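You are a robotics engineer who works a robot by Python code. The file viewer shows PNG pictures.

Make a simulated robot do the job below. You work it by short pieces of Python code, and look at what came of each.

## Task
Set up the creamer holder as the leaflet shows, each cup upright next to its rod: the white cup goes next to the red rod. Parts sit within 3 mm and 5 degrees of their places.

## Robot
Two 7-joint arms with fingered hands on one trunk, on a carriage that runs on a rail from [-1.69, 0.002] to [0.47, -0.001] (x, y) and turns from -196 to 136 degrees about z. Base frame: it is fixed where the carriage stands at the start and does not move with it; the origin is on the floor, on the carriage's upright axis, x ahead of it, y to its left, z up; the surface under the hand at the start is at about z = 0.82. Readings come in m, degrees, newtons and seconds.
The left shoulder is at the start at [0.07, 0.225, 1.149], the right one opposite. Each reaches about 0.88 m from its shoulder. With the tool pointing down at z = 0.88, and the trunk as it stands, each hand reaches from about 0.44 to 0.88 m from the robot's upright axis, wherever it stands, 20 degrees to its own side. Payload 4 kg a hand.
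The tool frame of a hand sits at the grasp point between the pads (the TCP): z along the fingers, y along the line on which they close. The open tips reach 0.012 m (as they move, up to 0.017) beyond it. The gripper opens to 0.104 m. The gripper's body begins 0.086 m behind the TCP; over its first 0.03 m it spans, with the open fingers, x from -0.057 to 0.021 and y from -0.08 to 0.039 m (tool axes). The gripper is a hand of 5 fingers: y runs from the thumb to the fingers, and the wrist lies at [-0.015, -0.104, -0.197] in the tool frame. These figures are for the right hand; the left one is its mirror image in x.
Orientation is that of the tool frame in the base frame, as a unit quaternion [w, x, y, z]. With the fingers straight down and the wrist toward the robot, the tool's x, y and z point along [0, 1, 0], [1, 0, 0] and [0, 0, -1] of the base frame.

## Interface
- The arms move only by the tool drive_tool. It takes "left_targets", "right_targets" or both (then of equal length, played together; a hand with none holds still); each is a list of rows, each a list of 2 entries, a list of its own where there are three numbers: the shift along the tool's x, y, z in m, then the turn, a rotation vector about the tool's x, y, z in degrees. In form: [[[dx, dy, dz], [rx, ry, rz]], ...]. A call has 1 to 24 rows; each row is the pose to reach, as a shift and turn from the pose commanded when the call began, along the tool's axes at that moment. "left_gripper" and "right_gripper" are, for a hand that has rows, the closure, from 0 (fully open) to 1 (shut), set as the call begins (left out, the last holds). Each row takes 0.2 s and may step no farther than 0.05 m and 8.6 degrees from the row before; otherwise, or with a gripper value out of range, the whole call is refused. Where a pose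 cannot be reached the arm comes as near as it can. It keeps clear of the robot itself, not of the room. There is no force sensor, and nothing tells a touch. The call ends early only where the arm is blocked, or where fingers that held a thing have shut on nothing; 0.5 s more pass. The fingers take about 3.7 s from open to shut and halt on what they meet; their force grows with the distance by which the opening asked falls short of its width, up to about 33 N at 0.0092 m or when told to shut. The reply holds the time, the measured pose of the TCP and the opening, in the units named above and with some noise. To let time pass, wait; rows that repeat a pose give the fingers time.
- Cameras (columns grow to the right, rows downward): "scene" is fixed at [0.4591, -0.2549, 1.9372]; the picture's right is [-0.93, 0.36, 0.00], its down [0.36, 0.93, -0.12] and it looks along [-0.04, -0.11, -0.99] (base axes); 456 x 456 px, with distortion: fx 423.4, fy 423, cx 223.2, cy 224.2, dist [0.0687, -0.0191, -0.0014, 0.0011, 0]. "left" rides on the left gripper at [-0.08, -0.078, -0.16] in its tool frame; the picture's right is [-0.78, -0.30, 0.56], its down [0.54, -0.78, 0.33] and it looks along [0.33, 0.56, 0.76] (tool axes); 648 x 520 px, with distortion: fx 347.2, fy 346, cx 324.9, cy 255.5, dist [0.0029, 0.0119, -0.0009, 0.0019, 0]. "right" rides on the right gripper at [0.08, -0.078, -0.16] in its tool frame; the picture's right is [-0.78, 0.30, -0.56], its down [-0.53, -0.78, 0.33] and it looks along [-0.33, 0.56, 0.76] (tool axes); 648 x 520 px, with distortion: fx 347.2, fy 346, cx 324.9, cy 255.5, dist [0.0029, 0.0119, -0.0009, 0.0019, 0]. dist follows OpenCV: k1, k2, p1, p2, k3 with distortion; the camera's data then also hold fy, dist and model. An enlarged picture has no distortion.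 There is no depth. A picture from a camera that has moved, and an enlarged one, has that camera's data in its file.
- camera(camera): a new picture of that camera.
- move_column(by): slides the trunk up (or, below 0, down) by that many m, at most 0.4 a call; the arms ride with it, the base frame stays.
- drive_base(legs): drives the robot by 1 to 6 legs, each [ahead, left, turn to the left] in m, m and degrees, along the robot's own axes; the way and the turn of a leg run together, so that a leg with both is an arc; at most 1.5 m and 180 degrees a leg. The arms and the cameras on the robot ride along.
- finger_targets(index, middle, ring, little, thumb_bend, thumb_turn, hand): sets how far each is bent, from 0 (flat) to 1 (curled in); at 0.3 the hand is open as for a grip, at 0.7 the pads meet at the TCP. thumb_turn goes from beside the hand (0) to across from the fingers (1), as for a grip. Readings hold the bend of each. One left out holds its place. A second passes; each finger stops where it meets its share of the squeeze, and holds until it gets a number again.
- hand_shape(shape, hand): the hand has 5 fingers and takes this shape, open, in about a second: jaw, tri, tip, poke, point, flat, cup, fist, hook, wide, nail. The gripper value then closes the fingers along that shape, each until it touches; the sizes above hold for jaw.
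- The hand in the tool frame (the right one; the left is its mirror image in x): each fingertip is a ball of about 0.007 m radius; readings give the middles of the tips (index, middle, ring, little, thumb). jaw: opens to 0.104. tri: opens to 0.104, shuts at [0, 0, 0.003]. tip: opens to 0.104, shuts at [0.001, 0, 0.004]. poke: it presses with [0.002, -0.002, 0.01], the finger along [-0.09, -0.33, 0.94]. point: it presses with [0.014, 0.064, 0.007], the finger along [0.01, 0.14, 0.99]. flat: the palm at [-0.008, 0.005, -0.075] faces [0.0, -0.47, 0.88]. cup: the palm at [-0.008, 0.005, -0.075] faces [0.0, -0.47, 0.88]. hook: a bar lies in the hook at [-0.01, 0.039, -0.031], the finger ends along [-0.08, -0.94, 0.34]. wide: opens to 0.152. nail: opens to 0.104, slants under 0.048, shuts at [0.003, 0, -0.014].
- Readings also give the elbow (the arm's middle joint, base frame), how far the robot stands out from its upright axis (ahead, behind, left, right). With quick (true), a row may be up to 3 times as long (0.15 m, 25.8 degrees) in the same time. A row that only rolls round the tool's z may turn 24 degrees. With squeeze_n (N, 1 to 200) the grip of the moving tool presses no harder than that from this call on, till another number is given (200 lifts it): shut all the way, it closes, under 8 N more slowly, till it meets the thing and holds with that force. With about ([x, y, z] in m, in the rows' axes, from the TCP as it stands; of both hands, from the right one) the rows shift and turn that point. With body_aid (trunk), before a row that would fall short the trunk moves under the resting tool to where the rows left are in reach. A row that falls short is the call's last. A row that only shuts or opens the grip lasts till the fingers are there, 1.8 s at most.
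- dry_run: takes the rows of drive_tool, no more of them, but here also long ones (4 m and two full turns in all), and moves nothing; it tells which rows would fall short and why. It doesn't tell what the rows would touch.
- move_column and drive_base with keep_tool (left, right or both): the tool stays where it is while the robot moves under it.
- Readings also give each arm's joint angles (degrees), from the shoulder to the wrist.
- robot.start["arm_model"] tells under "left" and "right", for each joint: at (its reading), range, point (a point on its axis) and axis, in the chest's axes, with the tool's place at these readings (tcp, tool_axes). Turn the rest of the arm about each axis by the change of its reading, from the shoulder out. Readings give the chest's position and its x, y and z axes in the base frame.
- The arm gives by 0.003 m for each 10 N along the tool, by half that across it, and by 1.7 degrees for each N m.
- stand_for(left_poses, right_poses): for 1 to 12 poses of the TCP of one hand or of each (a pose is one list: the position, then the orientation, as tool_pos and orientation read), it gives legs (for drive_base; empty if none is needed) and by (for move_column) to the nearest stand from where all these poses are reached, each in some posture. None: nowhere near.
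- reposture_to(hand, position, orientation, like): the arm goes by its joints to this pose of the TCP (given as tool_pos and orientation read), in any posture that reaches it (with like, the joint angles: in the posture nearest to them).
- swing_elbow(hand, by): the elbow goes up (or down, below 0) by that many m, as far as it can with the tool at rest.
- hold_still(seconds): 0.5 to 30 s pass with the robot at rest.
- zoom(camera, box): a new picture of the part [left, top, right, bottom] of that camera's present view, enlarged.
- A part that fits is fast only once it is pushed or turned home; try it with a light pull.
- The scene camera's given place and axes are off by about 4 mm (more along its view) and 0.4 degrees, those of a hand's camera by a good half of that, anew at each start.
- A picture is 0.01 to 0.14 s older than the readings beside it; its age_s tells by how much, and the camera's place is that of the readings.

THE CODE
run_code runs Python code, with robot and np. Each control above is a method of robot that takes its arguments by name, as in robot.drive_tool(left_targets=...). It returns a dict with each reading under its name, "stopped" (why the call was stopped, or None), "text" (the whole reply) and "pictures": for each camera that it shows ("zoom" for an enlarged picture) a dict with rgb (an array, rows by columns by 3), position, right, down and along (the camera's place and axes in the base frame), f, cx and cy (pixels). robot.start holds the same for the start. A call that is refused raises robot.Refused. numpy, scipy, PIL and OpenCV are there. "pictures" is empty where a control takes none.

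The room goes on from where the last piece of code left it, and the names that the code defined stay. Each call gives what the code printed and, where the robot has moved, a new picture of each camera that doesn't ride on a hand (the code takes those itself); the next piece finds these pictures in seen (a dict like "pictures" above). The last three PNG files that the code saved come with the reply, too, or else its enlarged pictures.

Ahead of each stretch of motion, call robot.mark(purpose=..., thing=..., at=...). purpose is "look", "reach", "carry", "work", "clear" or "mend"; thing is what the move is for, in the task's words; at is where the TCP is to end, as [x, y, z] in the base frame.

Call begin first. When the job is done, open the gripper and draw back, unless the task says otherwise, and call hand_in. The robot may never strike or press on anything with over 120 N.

Request:
begin()

```text
The code runs in /workdir/runs/start0.
time_s: 0.0
left_tool_pos: [0.6158, -0.1084, 1.2441]
left_orientation: [0.0, 0.706, 0.708, 0.0]
left_finger_gap: 0.1036
left_shape: jaw
left_bend: [0.3, 0.3, 0.3, 0.3, 0.3, 0.97]
left_fingertips: [[-0.0058, 0.0574, 0.0032], [0.0113, 0.0583, 0.0036], [0.0284, 0.0606, -0.0003], [0.0432, 0.0573, -0.0188], [-0.0003, -0.0581, 0.0033]]
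left_joint angles: [119.7, -7.4, -82.0, 49.2, -101.3, 92.0, -124.0]
left_elbow: [0.3596, 0.16, 1.3171]
right_tool_pos: [0.3668, -0.5062, 1.1502]
right_orientation: [0.0, 0.707, 0.707, 0.0]
right_finger_gap: 0.1037
right_shape: jaw
right_bend: [0.3, 0.3, 0.3, 0.3, 0.3, 0.97]
right_fingertips: [[0.0065, 0.058, 0.0032], [-0.0112, 0.059, 0.0035], [-0.0283, 0.0592, 0.0005], [-0.0428, 0.0573, -0.0191], [0.0, -0.0586, 0.0017]]
right_joint angles: [2.9, 75.9, 51.8, 111.5, 84.9, -109.7, 10.8]
right_elbow: [0.0844, -0.5598, 1.08]
trunk travel left (down, up): [-0.644, 0.296]
robot x, y, heading: [0.0018, 0.0042, 0.1]
stands out: [0.692, 1.91, 0.287, 0.62]
chest position: [-0.0003, -0.0007, 1.1486]
chest axes: [[1.0, 0.0, 0.0], [0.0, 1.0, 0.0], [0.0, 0.0, 1.0]]
at 0 s; pictures: scene
```

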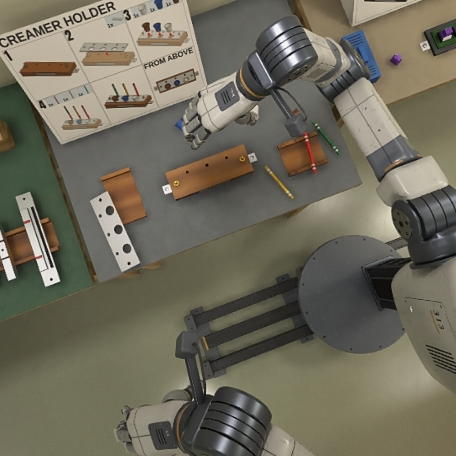

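```python
from PIL import Image
import cv2
def save(p,name,s=1):
    im=Image.fromarray(np.asarray(p['rgb'] if isinstance(p,dict) else p).astype(np.uint8))
    if s!=1: im=im.resize((int(im.width*s),int(im.height*s)),Image.LANCZOS)
    im.save(name)
z=robot.zoom(camera='scene',box=[0,0,210,150]); print(z['text']); p=z['pictures']['zoom']; print({k:(v if k!='rgb' else v.shape) for k,v in p.items()})
save(p,'a.png')
l=robot.camera(camera='left')['pictures']['left']; save(l,'l.png')
r=robot.camera(camera='right')['pictures']['right']; save(r,'r.png')
print({k:(v if k!='rgb' else v.shape) for k,v in l.items()})
print(robot.start.keys()); print(robot.start['arm_model'])
```

```text
2.21 times; it has an f, cx and cy of its own
{'position': array([ 0.4591, -0.2549,  1.9372]), 'right': array([-0.9333,  0.359 ,  0.    ]), 'down': array([ 0.3565,  0.9269, -0.1173]), 'along': array([-0.0421, -0.1095, -0.9931]), 'f': 936.2, 'cx': 484.8, 'cy': 509.8, 'age_s': 0.04, 'rgb': (456, 456, 3)}
{'position': array([ 0.5367, -0.1881,  1.4044]), 'right': array([-0.2949, -0.7764, -0.557 ]), 'down': array([-0.7776,  0.5338, -0.3323]), 'along': array([ 0.5553,  0.3351, -0.7611]), 'f': 347.2, 'cx': 324.9, 'cy': 255.5, 'fy': 346.0, 'dist': array([ 0.0029,  0.0119, -0.0009,  0.0019,  0.    ]), 'model': 'radial', 'age_s': 0.05, 'rgb': (520, 648, 3)}
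dict_keys(['stopped', 'text', 'time_s', 'left_tool_pos', 'left_orientation', 'left_finger_gap', 'left_shape', 'left_bend', 'left_fingertips', 'left_joint angles', 'left_elbow', 'right_tool_pos', 'right_orientation', 'right_finger_gap', 'right_shape', 'right_bend', 'right_fingertips', 'right_joint angles', 'right_elbow', 'trunk travel left (down, up)', 'robot x, y, heading', 'stands out', 'chest position', 'chest axes', 'pictures', 'arm_model'])
{'left': {'at': [119.69, -7.43, -82.01, 49.17, -101.34, 91.97, -124.04], 'range': [[-66.0, 170.0], [-23.0, 147.0], [-147.0, 147.0], [2.0, 144.0], [-164.0, 164.0], [-115.0, 115.0], [-172.0, 172.0]], 'point': [[0.07, 0.155, 0.0], [0.07, 0.225, 0.0], [0.1578, 0.2118, 0.0501], [0.3592, 0.1614, 0.1682], [0.4184, 0.0875, 0.2122], [0.5113, -0.0926, 0.2915], [0.5444, -0.0925, 0.2476]], 'axis': [[0.0, -1.0, 0.0], [-0.4953, 0.0, 0.8687], [-0.8614, 0.1294, -0.4912], [0.4749, -0.1379, -0.8692], [-0.4269, 0.8275, -0.3645], [0.6611, 0.5607, 0.4986], [-0.6019, -0.0004, 0.7986]], 'slides': [False, False, False, False, False, False, False], 'tcp': [0.6157, -0.1075, 0.0943], 'tool_axes': [[-0.0011, 1.0, -0.0004], [1.0, 0.0011, 0.0001], [0.0001, -0.0004, -1.0]]}, 'right': {'at': [2.86, 75.87, 51.77, 111.46, 84.86, -109.72, 10.8], 'range': [[-66.0, 170.0], [-23.0, 147.0], [-147.0, 147.0], [2.0, 144.0], [-164.0, 164.0], [-115.0, 115.0], [-172.0, 172.0]], 'point': [[0.07, -0.155, 0.0], [0.07, -0.225, 0.0], [0.0712, -0.3239, -0.0249], [0.0857, -0.5586, -0.0671], [0.145, -0.56, 0.0188], [0.2615, -0.5216, 0.1985], [0.2946, -0.5216, 0.1546]], 'axis': [[0.0, -1.0, 0.0], [-0.9988, 0.0, -0.0499], [0.0122, -0.9697, -0.2438], [-0.8145, -0.1511, 0.5602], [0.5354, 0.1763, 0.826], [0.1497, -0.9823, 0.1127], [0.6018, 0.0001, -0.7987]], 'slides': [False, False, False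, False, False, False, False], 'tcp': [0.366, -0.5066, 0.0013], 'tool_axes': [[0.0, 1.0, 0.0], [1.0, 0.0, 0.0], [0.0, 0.0, -1.0]]}}
at 0 s; pictures: a.png, l.png, r.png
```

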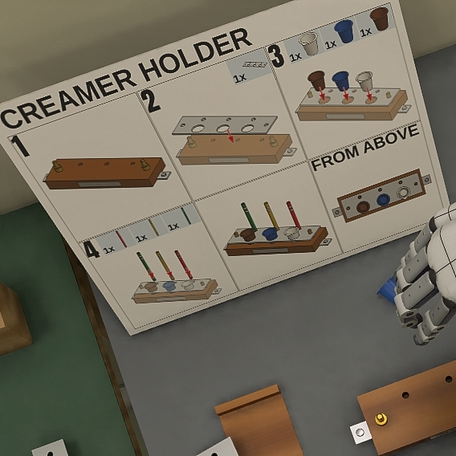

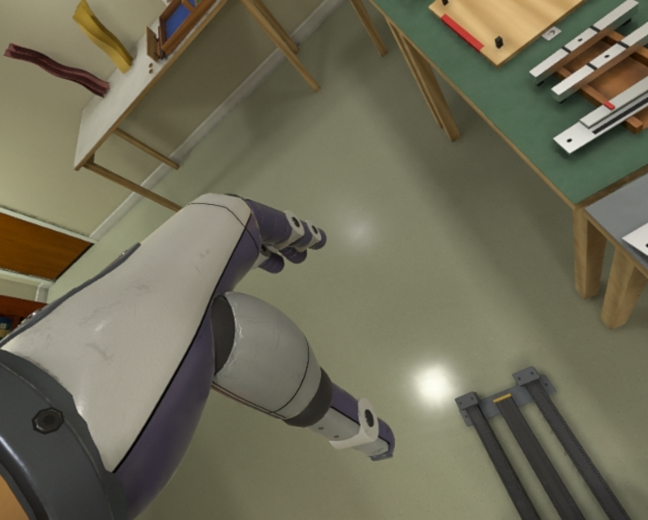

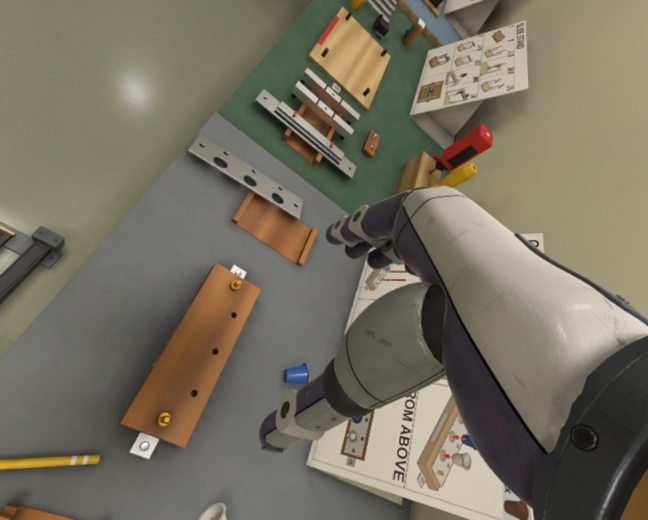

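```python
def zoom(cam,box,name,s=2):
    p=robot.zoom(camera=cam,box=box)['pictures']['zoom']; save(p,name,s); return p
za=zoom('scene',[5,30,85,110],'a.png')
zb=zoom('scene',[65,5,145,85],'b.png')
zc=zoom('scene',[120,0,200,80],'c.png')
```

```text
at 0 s; pictures: a.png, b.png, c.png
```

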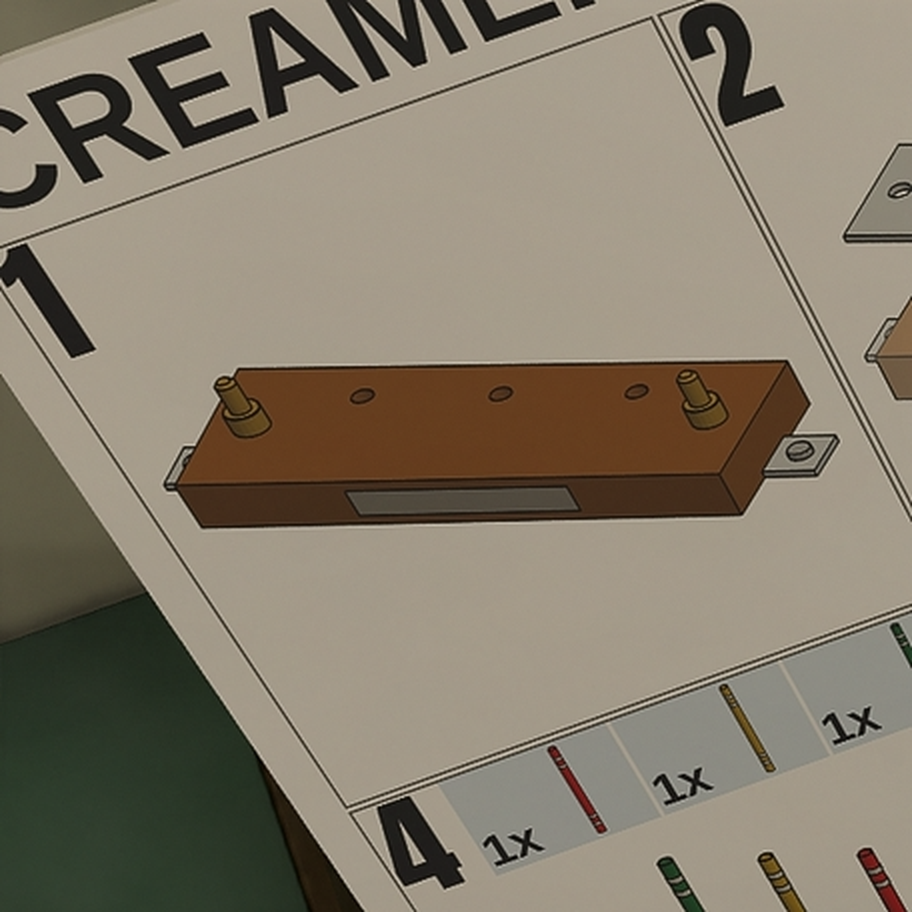

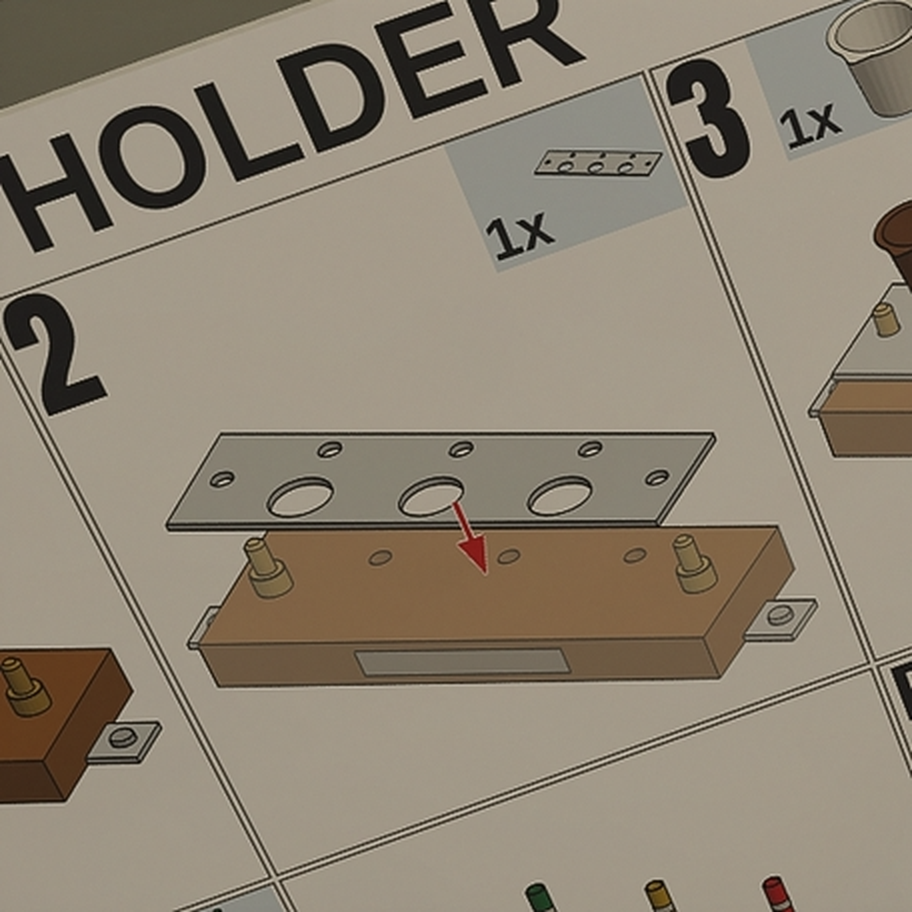

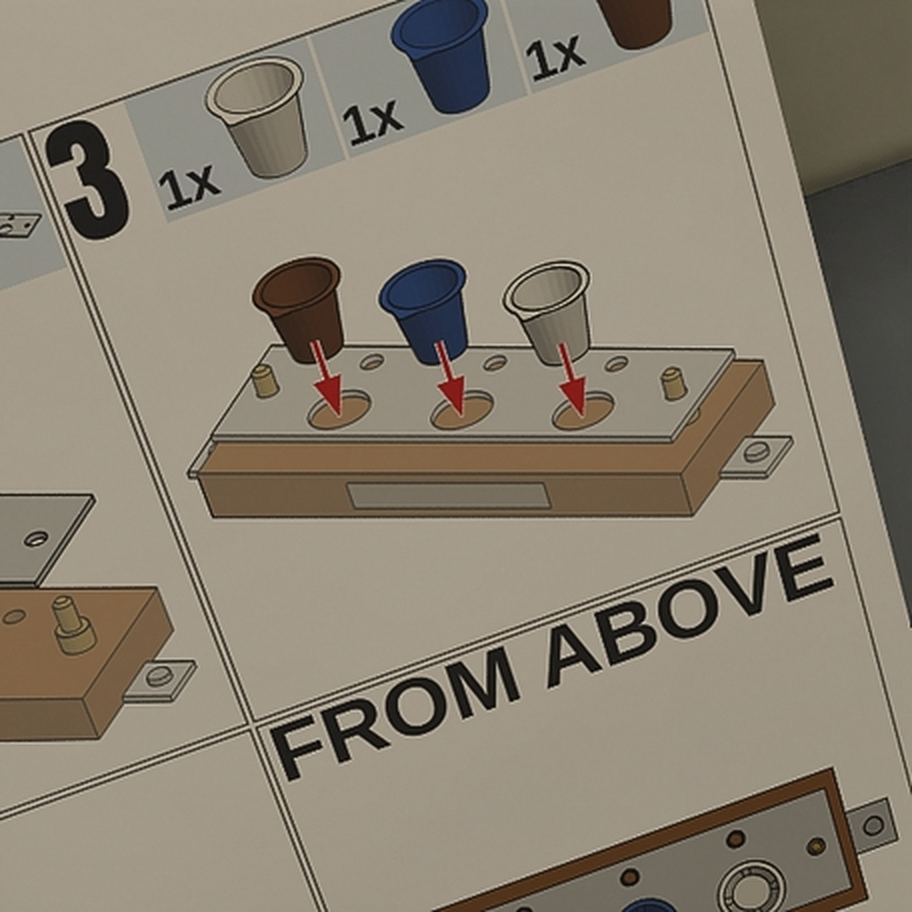

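```python
za=zoom('scene',[35,70,115,150],'a.png')
zb=zoom('scene',[90,55,166,131],'b.png')
zc=zoom('scene',[135,40,211,116],'c.png')
```

```text
at 0 s; pictures: a.png, b.png, c.png
```

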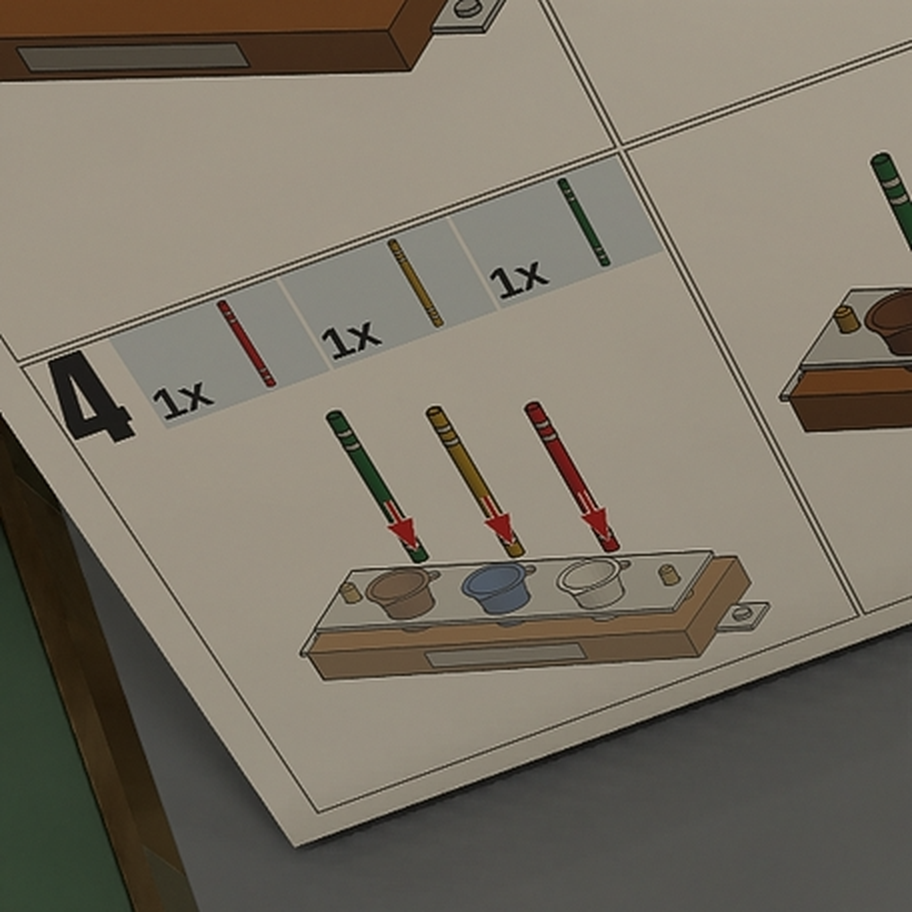

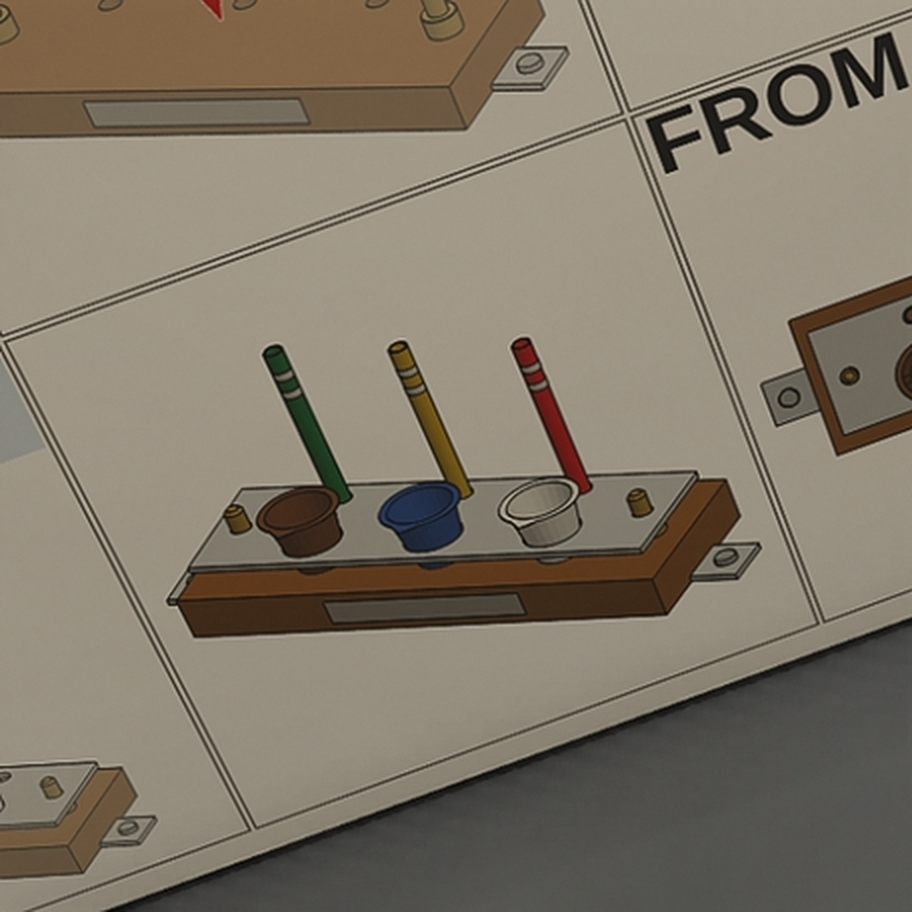

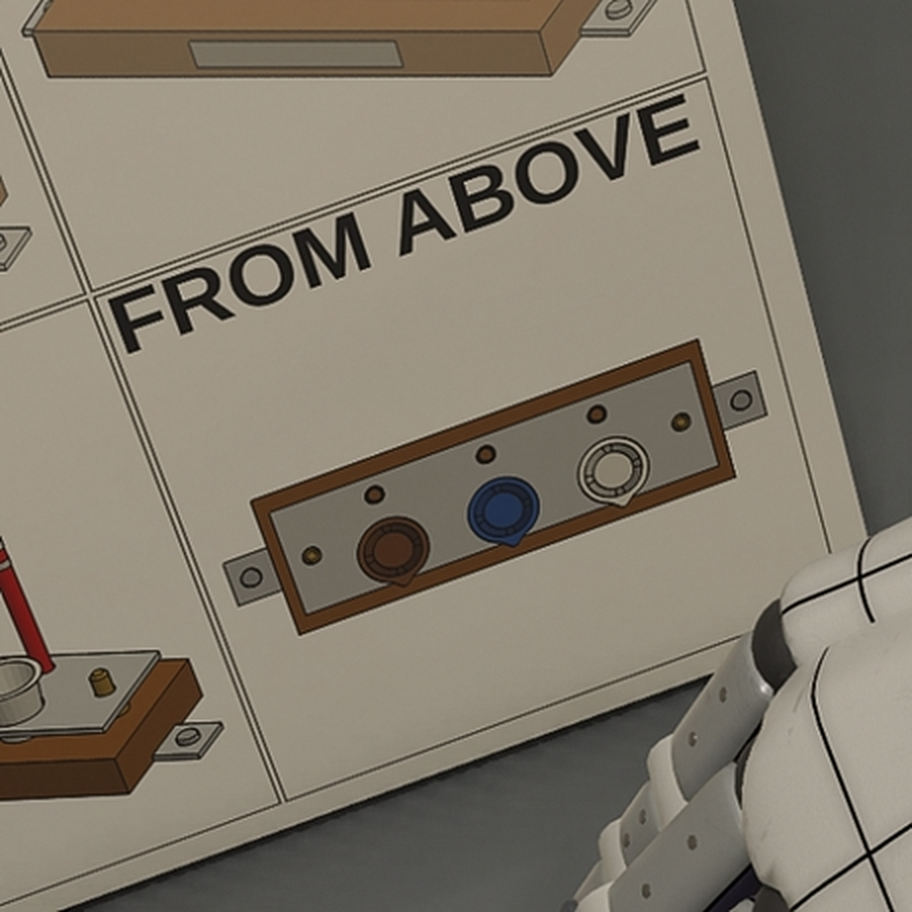

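```python
z_plate=zoom('scene',[65,160,180,275],'a.png')
z_base=zoom('scene',[155,115,265,225],'b.png')
z_rods=zoom('scene',[250,105,350,205],'c.png')
```

```text
at 0 s; pictures: a.png, b.png, c.png
```

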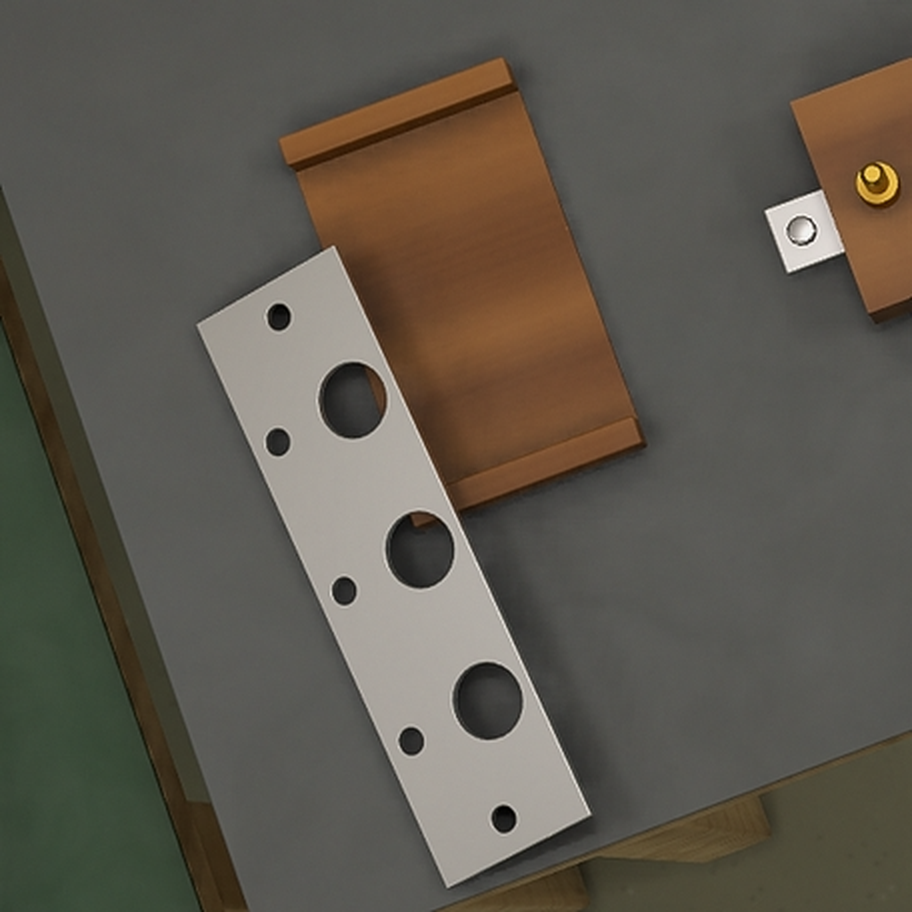

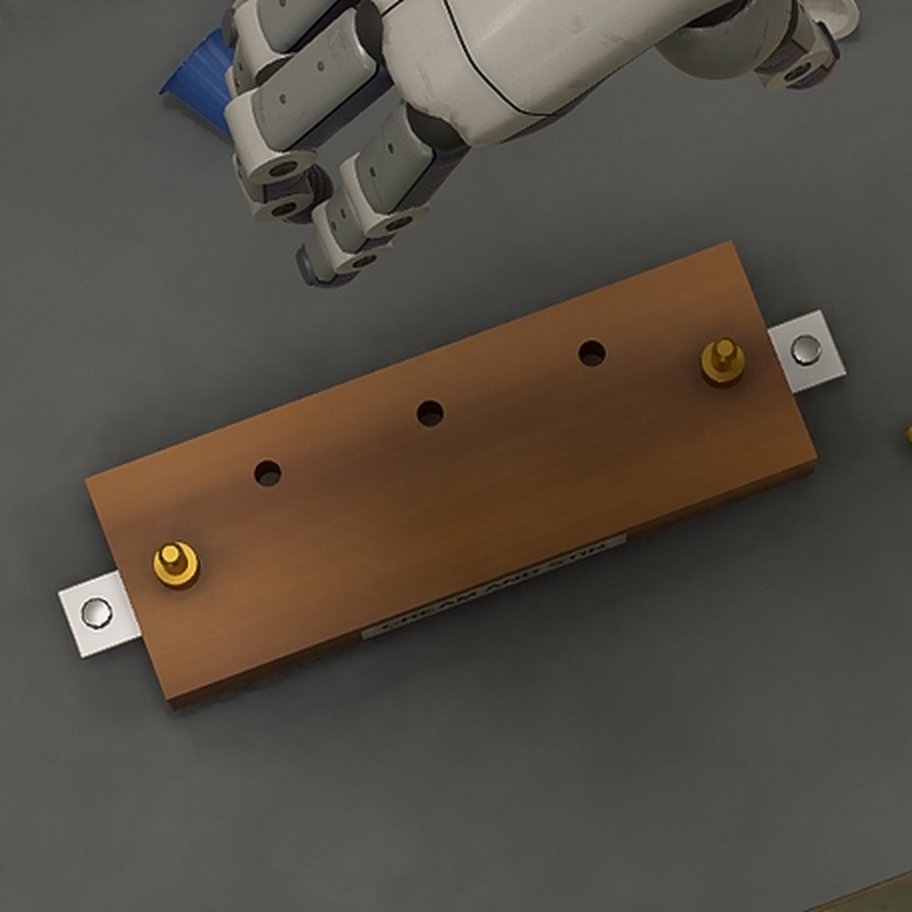

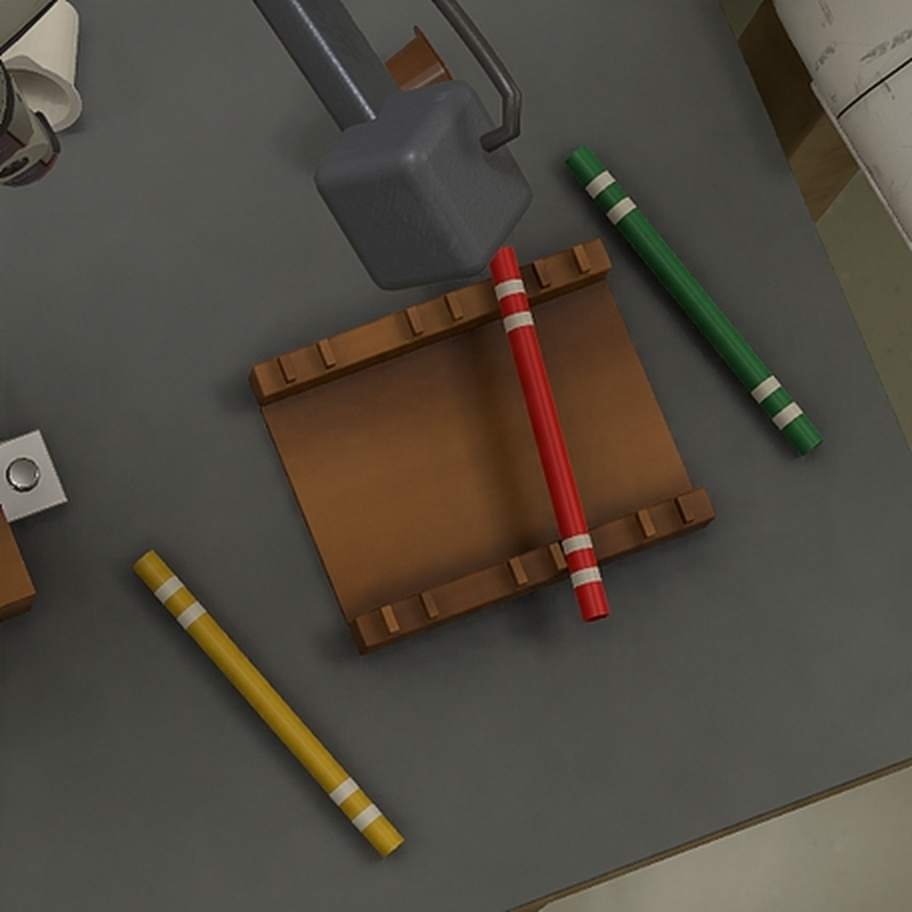

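```python
r0=r
zr_plate=zoom('right',[180,125,325,270],'a.png')
zr_base=zoom('right',[95,255,305,465],'b.png')
zr_blue=zoom('right',[250,330,340,420],'c.png')
print(zr_plate['rgb'].shape, zr_plate['f'],zr_plate['cx'],zr_plate['cy'])
```

```text
(520, 648, 3) 1241.2 583.2 467.5
at 0 s; pictures: a.png, b.png, c.png
```

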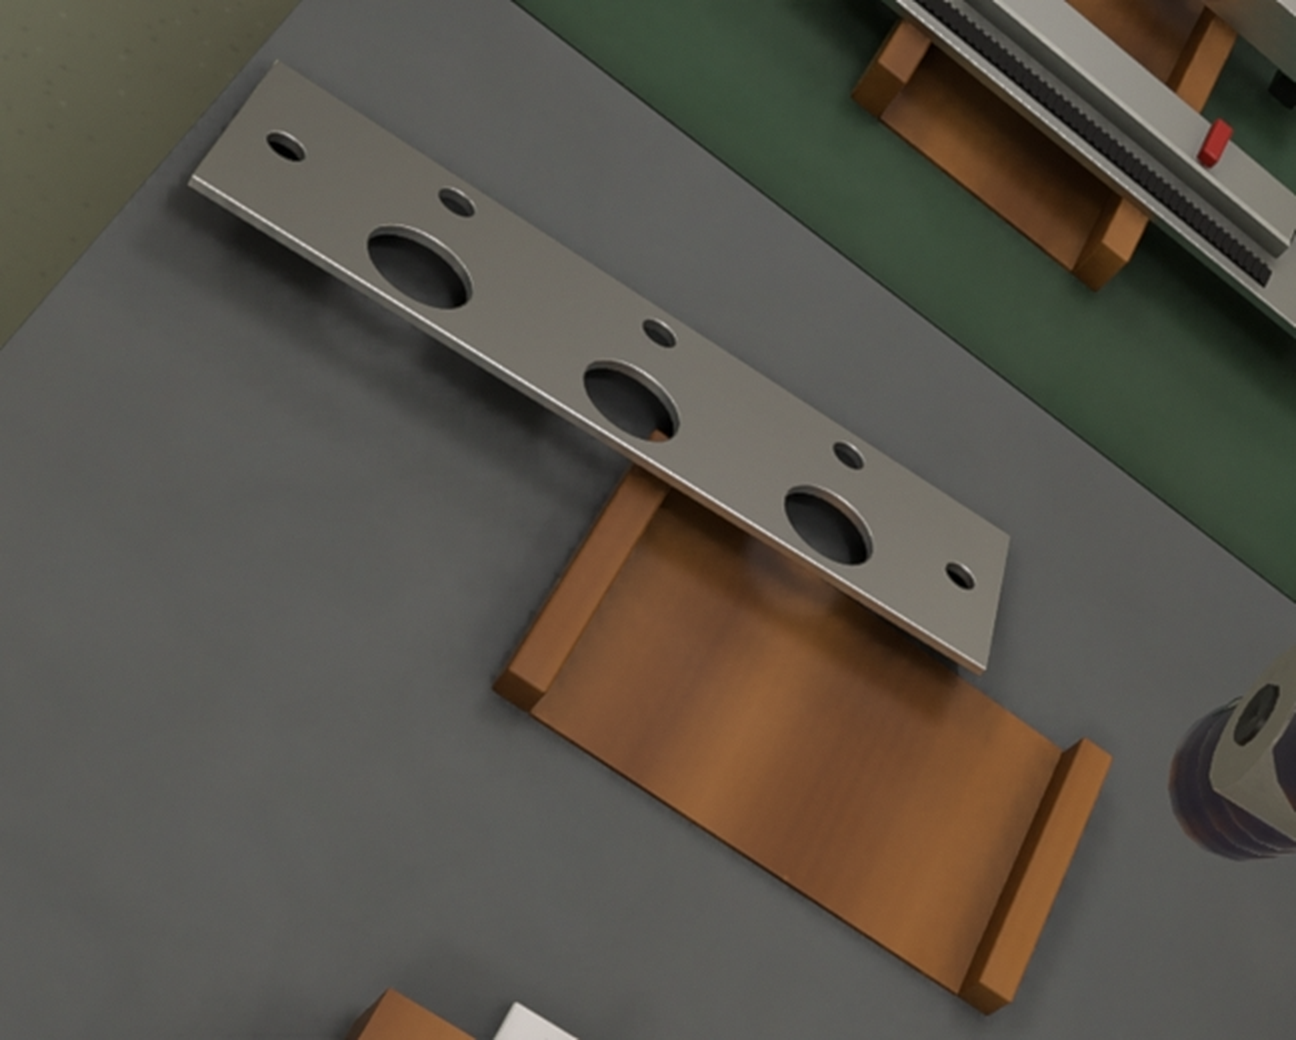

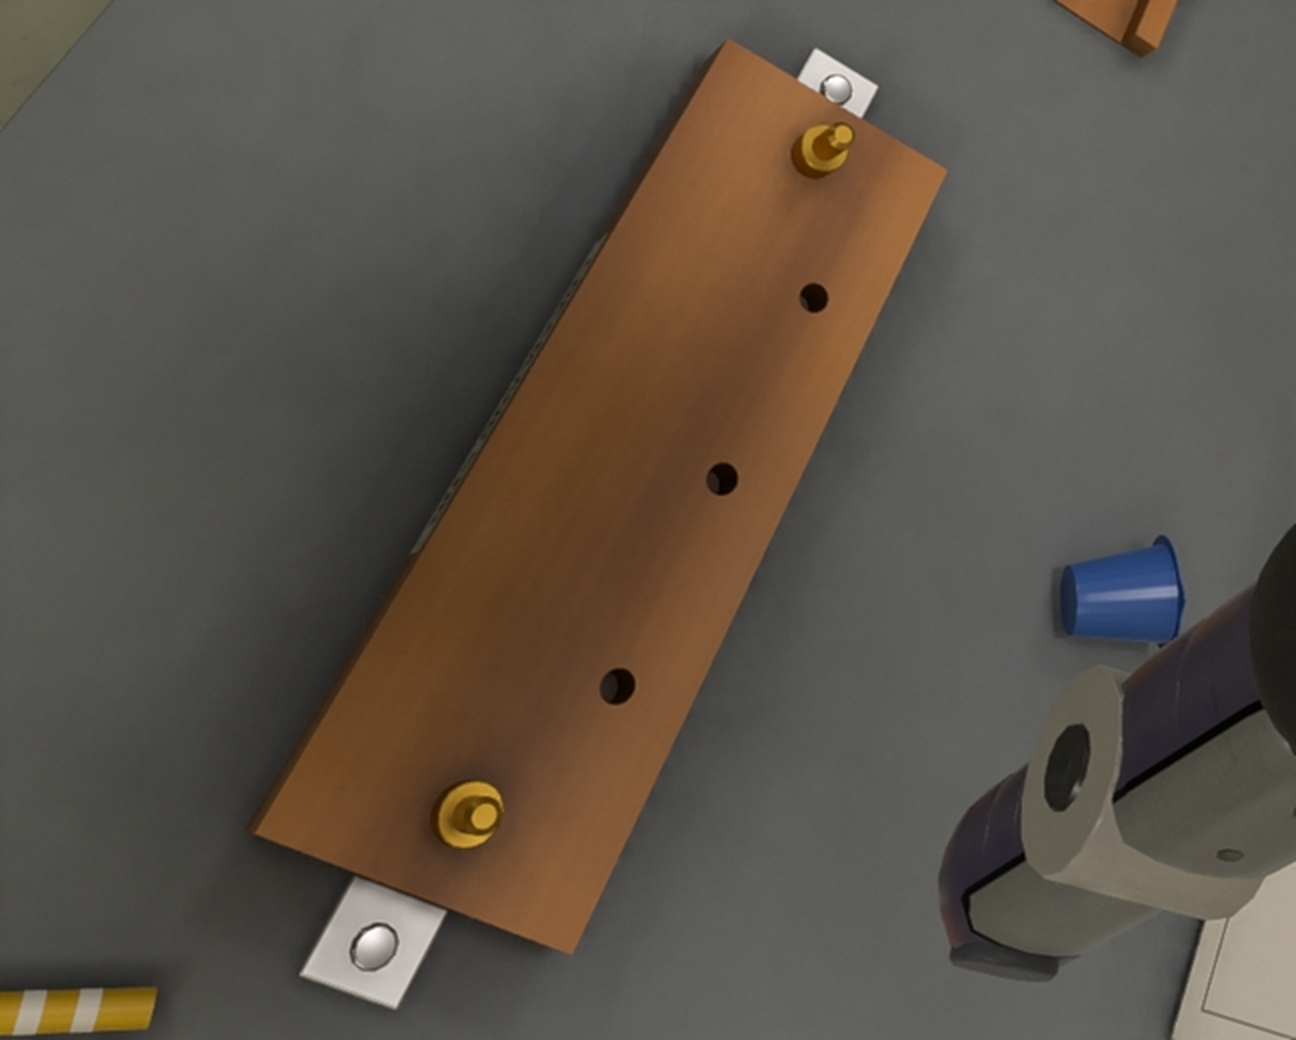

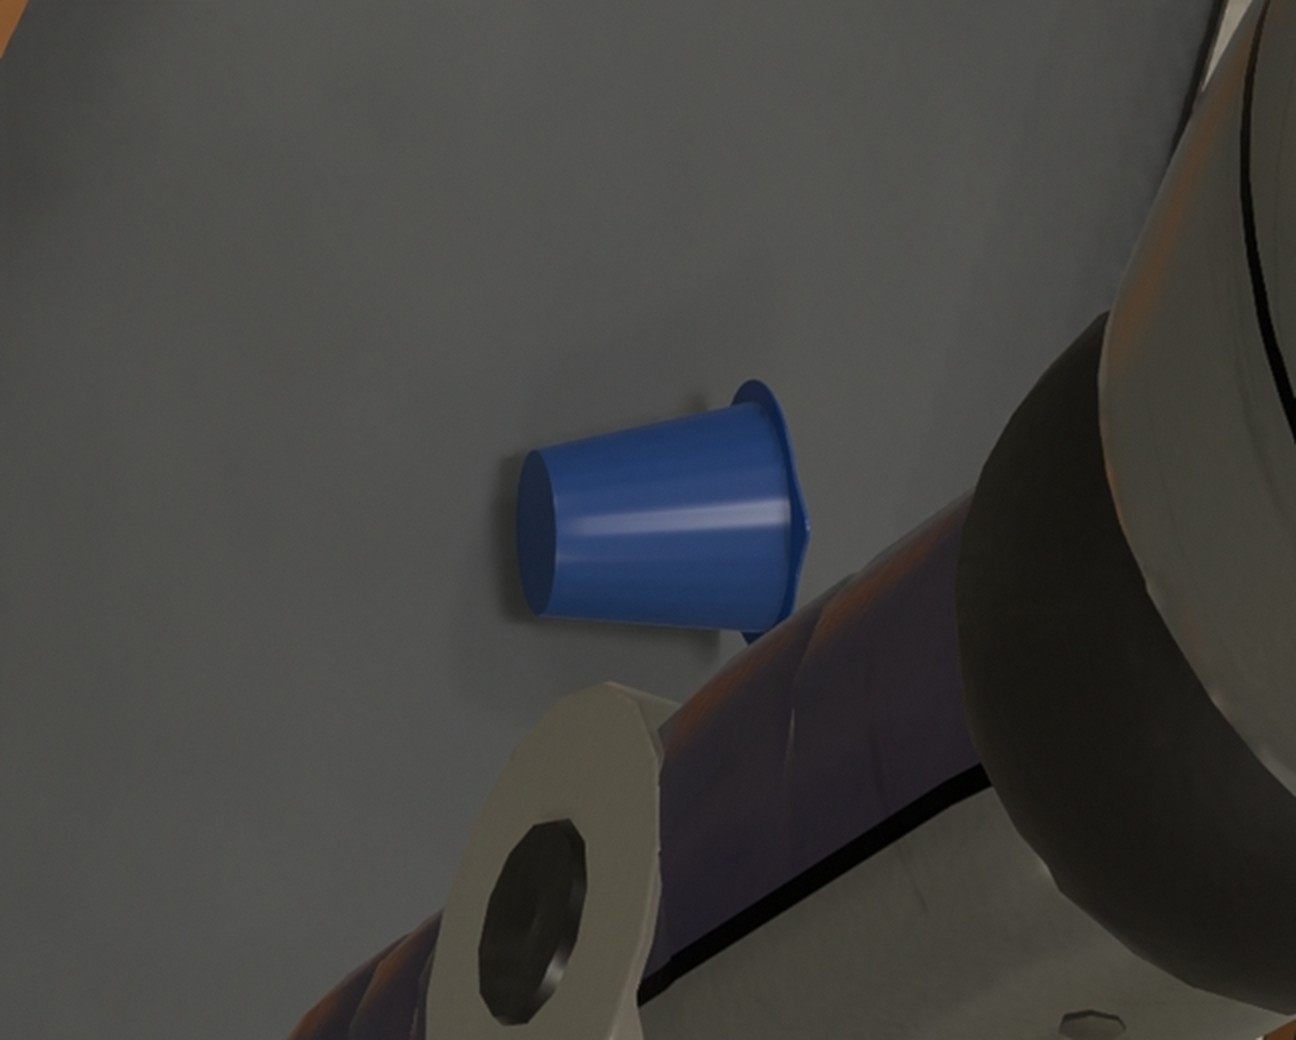

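```python
from scipy.spatial.transform import Rotation as Rot
from scipy.optimize import least_squares
np.set_printoptions(precision=4,suppress=True,linewidth=160)
def ray(p,u,v,s=2):
    # u,v in saved picture scaled by s
    u=(u+0.5)/s-0.5; v=(v+0.5)/s-0.5
    if 'dist' in p and p['dist'] is not None:
        K=np.array([[p['f'],0,p['cx']],[0,p.get('fy',p['f']),p['cy']],[0,0,1]])
        x,y=cv2.undistortPoints(np.array([[[u,v]]],float),K,np.array(p['dist'],float))[0,0]
    else:
        x=(u-p['cx'])/p['f']; y=(v-p['cy'])/p['f']
    d=np.array(p['right'])*x+np.array(p['down'])*y+np.array(p['along'])
    return np.array(p['position']),d/np.linalg.norm(d)
def onz(p,u,v,z,s=2):
    o,d=ray(p,u,v,s); return o+d*(z-o[2])/d[2]
def tri(*rays):
    A=np.zeros((3,3));b=np.zeros(3)
    for o,d in rays:
        M=np.eye(3)-np.outer(d,d);A+=M;b+=M@o
    X=np.linalg.solve(A,b)
    return X,[round(float(np.linalg.norm(np.cross(X-o,d))),4) for o,d in rays]
def proj(p,X,s=2):
    X=np.atleast_2d(X)-np.array(p['position'])
    M=np.linalg.inv(np.array([p['right'],p['down'],p['along']]).T)
    c=X@M.T
    x=c[:,0]/c[:,2];y=c[:,1]/c[:,2]
    if 'dist' in p and p['dist'] is not None:
        k1,k2,p1,p2,k3=p['dist'];r2=x*x+y*y;k=1+k1*r2+k2*r2*r2+k3*r2**3
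        x,y=x*k+2*p1*x*y+p2*(r2+2*x*x),y*k+p1*(r2+2*y*y)+2*p2*x*y
    u=x*p['f']+p['cx'];v=y*p.get('fy',p['f'])+p['cy']
    return np.squeeze(np.stack([(u+.5)*s-.5,(v+.5)*s-.5],1))
pairs={'pl_c1':((197,325),(1009,537)),'pl_c2':((334,246),(986,667)),'pl_c3':((591,815),(190,180)),'pl_c4':((448,887),(277,61)),
'pl_hA':((279,317),(960,576)),'pl_hB':((504,819),(286,146)),'pl_big1':((352,400),(829,525)),'pl_big2':((420,549),(631,401)),'pl_big3':((488,700),(420,267)),
'pl_s1':((277,442),(849,455)),'pl_s2':((344,591),(659,333)),'pl_s3':((411,741),(457,202)),
'tray1':((279,141),(1110,757)),'tray2':((504,58),(1011,1000)),'tray3':((646,443),(508,670))}
P0={}
for k,(a,b) in pairs.items():
    X,e=tri(ray(z_plate,*a),ray(zr_plate,*b));P0[k]=X;print(k,X,e)
pairs2={'b1':((86,480),(947,171)),'b2':((732,240),(572,954)),'b3':((817,458),(254,831)),'b4':((167,700),(728,40)),
'h1':((267,473),(814,297)),'h2':((430,413),(722,479)),'h3':((592,353),(617,686)),'pin1':((170,553),(841,134)),'pin2':((726,349),(483,816)),'col1':((175,563),(824,149)),'col2':((723,360),(470,814)),
'tab1':((58,591),(878,87)),'tab2':((82,657),(816,48)),'tab3':((821,310),(397,1007)),'tab4':((846,374),(301,974))}
for k,(a,b) in pairs2.items():
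    X,e=tri(ray(z_base,*a),ray(zr_base,*b));P0[k]=X;print(k,X,e)
```

```text
pl_c1 [ 0.7196 -0.5605  0.8231] [0.0023, 0.0023]
pl_c2 [ 0.6645 -0.5644  0.8414] [0.0021, 0.0021]
pl_c3 [ 0.6481 -0.3579  0.84  ] [0.0016, 0.0016]
pl_c4 [ 0.7024 -0.3537  0.8253] [0.0018, 0.0018]
pl_hA [ 0.6911 -0.5509  0.8322] [0.0021, 0.0021]
pl_hB [ 0.6762 -0.3674  0.8339] [0.0016, 0.0016]
pl_big1 [ 0.6768 -0.5149  0.8359] [0.0021, 0.0021]
pl_big2 [ 0.6719 -0.46    0.8365] [0.002, 0.002]
pl_big3 [ 0.6674 -0.4053  0.8373] [0.0018, 0.0018]
pl_s1 [ 0.7065 -0.5126  0.827 ] [0.0021, 0.0021]
pl_s2 [ 0.7019 -0.4576  0.8274] [0.002, 0.002]
pl_s3 [ 0.6974 -0.4029  0.8281] [0.0018, 0.0018]
tray1 [ 0.6719 -0.6075  0.8314] [0.0023, 0.0023]
tray2 [ 0.5916 -0.6067  0.8342] [0.002, 0.002]
tray3 [ 0.5909 -0.4676  0.8353] [0.0011, 0.0011]
b1 [ 0.5062 -0.555   0.8451] [0.0015, 0.0015]
b2 [ 0.2884 -0.5512  0.858 ] [0.0013, 0.0013]
b3 [ 0.2889 -0.4768  0.858 ] [0.0005, 0.0005]
b4 [ 0.5065 -0.4797  0.845 ] [0.0013, 0.0013]
h1 [ 0.4518 -0.5358  0.847 ] [0.0017, 0.0017]
h2 [ 0.3967 -0.5352  0.8487] [0.0015, 0.0015]
h3 [ 0.3422 -0.5342  0.8525] [0.0014, 0.0014]
pin1 [ 0.4887 -0.5172  0.8681] [0.0019, 0.0019]
pin2 [ 0.3058 -0.5144  0.8785] [0.0008, 0.0008]
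col1 [ 0.4888 -0.5175  0.8533] [0.0017, 0.0017]
col2 [ 0.3059 -0.5146  0.8648] [0.001, 0.001]
tab1 [ 0.5278 -0.5288  0.8262] [0.0019, 0.0019]
tab2 [ 0.5279 -0.5059  0.8269] [0.0017, 0.0017]
tab3 [ 0.2682 -0.5235  0.8462] [0.0007, 0.0007]
tab4 [ 0.2679 -0.5022  0.8428] [0.0004, 0.0004]
at 0 s; pictures: none, as the robot has not moved
```

```python
for i in range(3):
    c=robot.camera(camera='right'); print(c.keys(), c['pictures']['right']['position'], c['pictures']['right']['along'])
print(c['text'])
sc0=robot.camera(camera='scene')['pictures']['scene']; save(sc0,'a.png',2.5)
save(r0,'b.png',2)
z_c=zoom('scene',[235,80,315,160],'c.png')
```

```text
dict_keys(['stopped', 'text', 'taken', 'pictures']) [ 0.2866 -0.4279  1.3093] [ 0.5553 -0.3343 -0.7615]
dict_keys(['stopped', 'text', 'taken', 'pictures']) [ 0.2866 -0.4279  1.3093] [ 0.5553 -0.3343 -0.7615]
dict_keys(['stopped', 'text', 'taken', 'pictures']) [ 0.2866 -0.4279  1.3093] [ 0.5553 -0.3343 -0.7615]
taken
at 0 s; pictures: a.png, b.png, c.png
```

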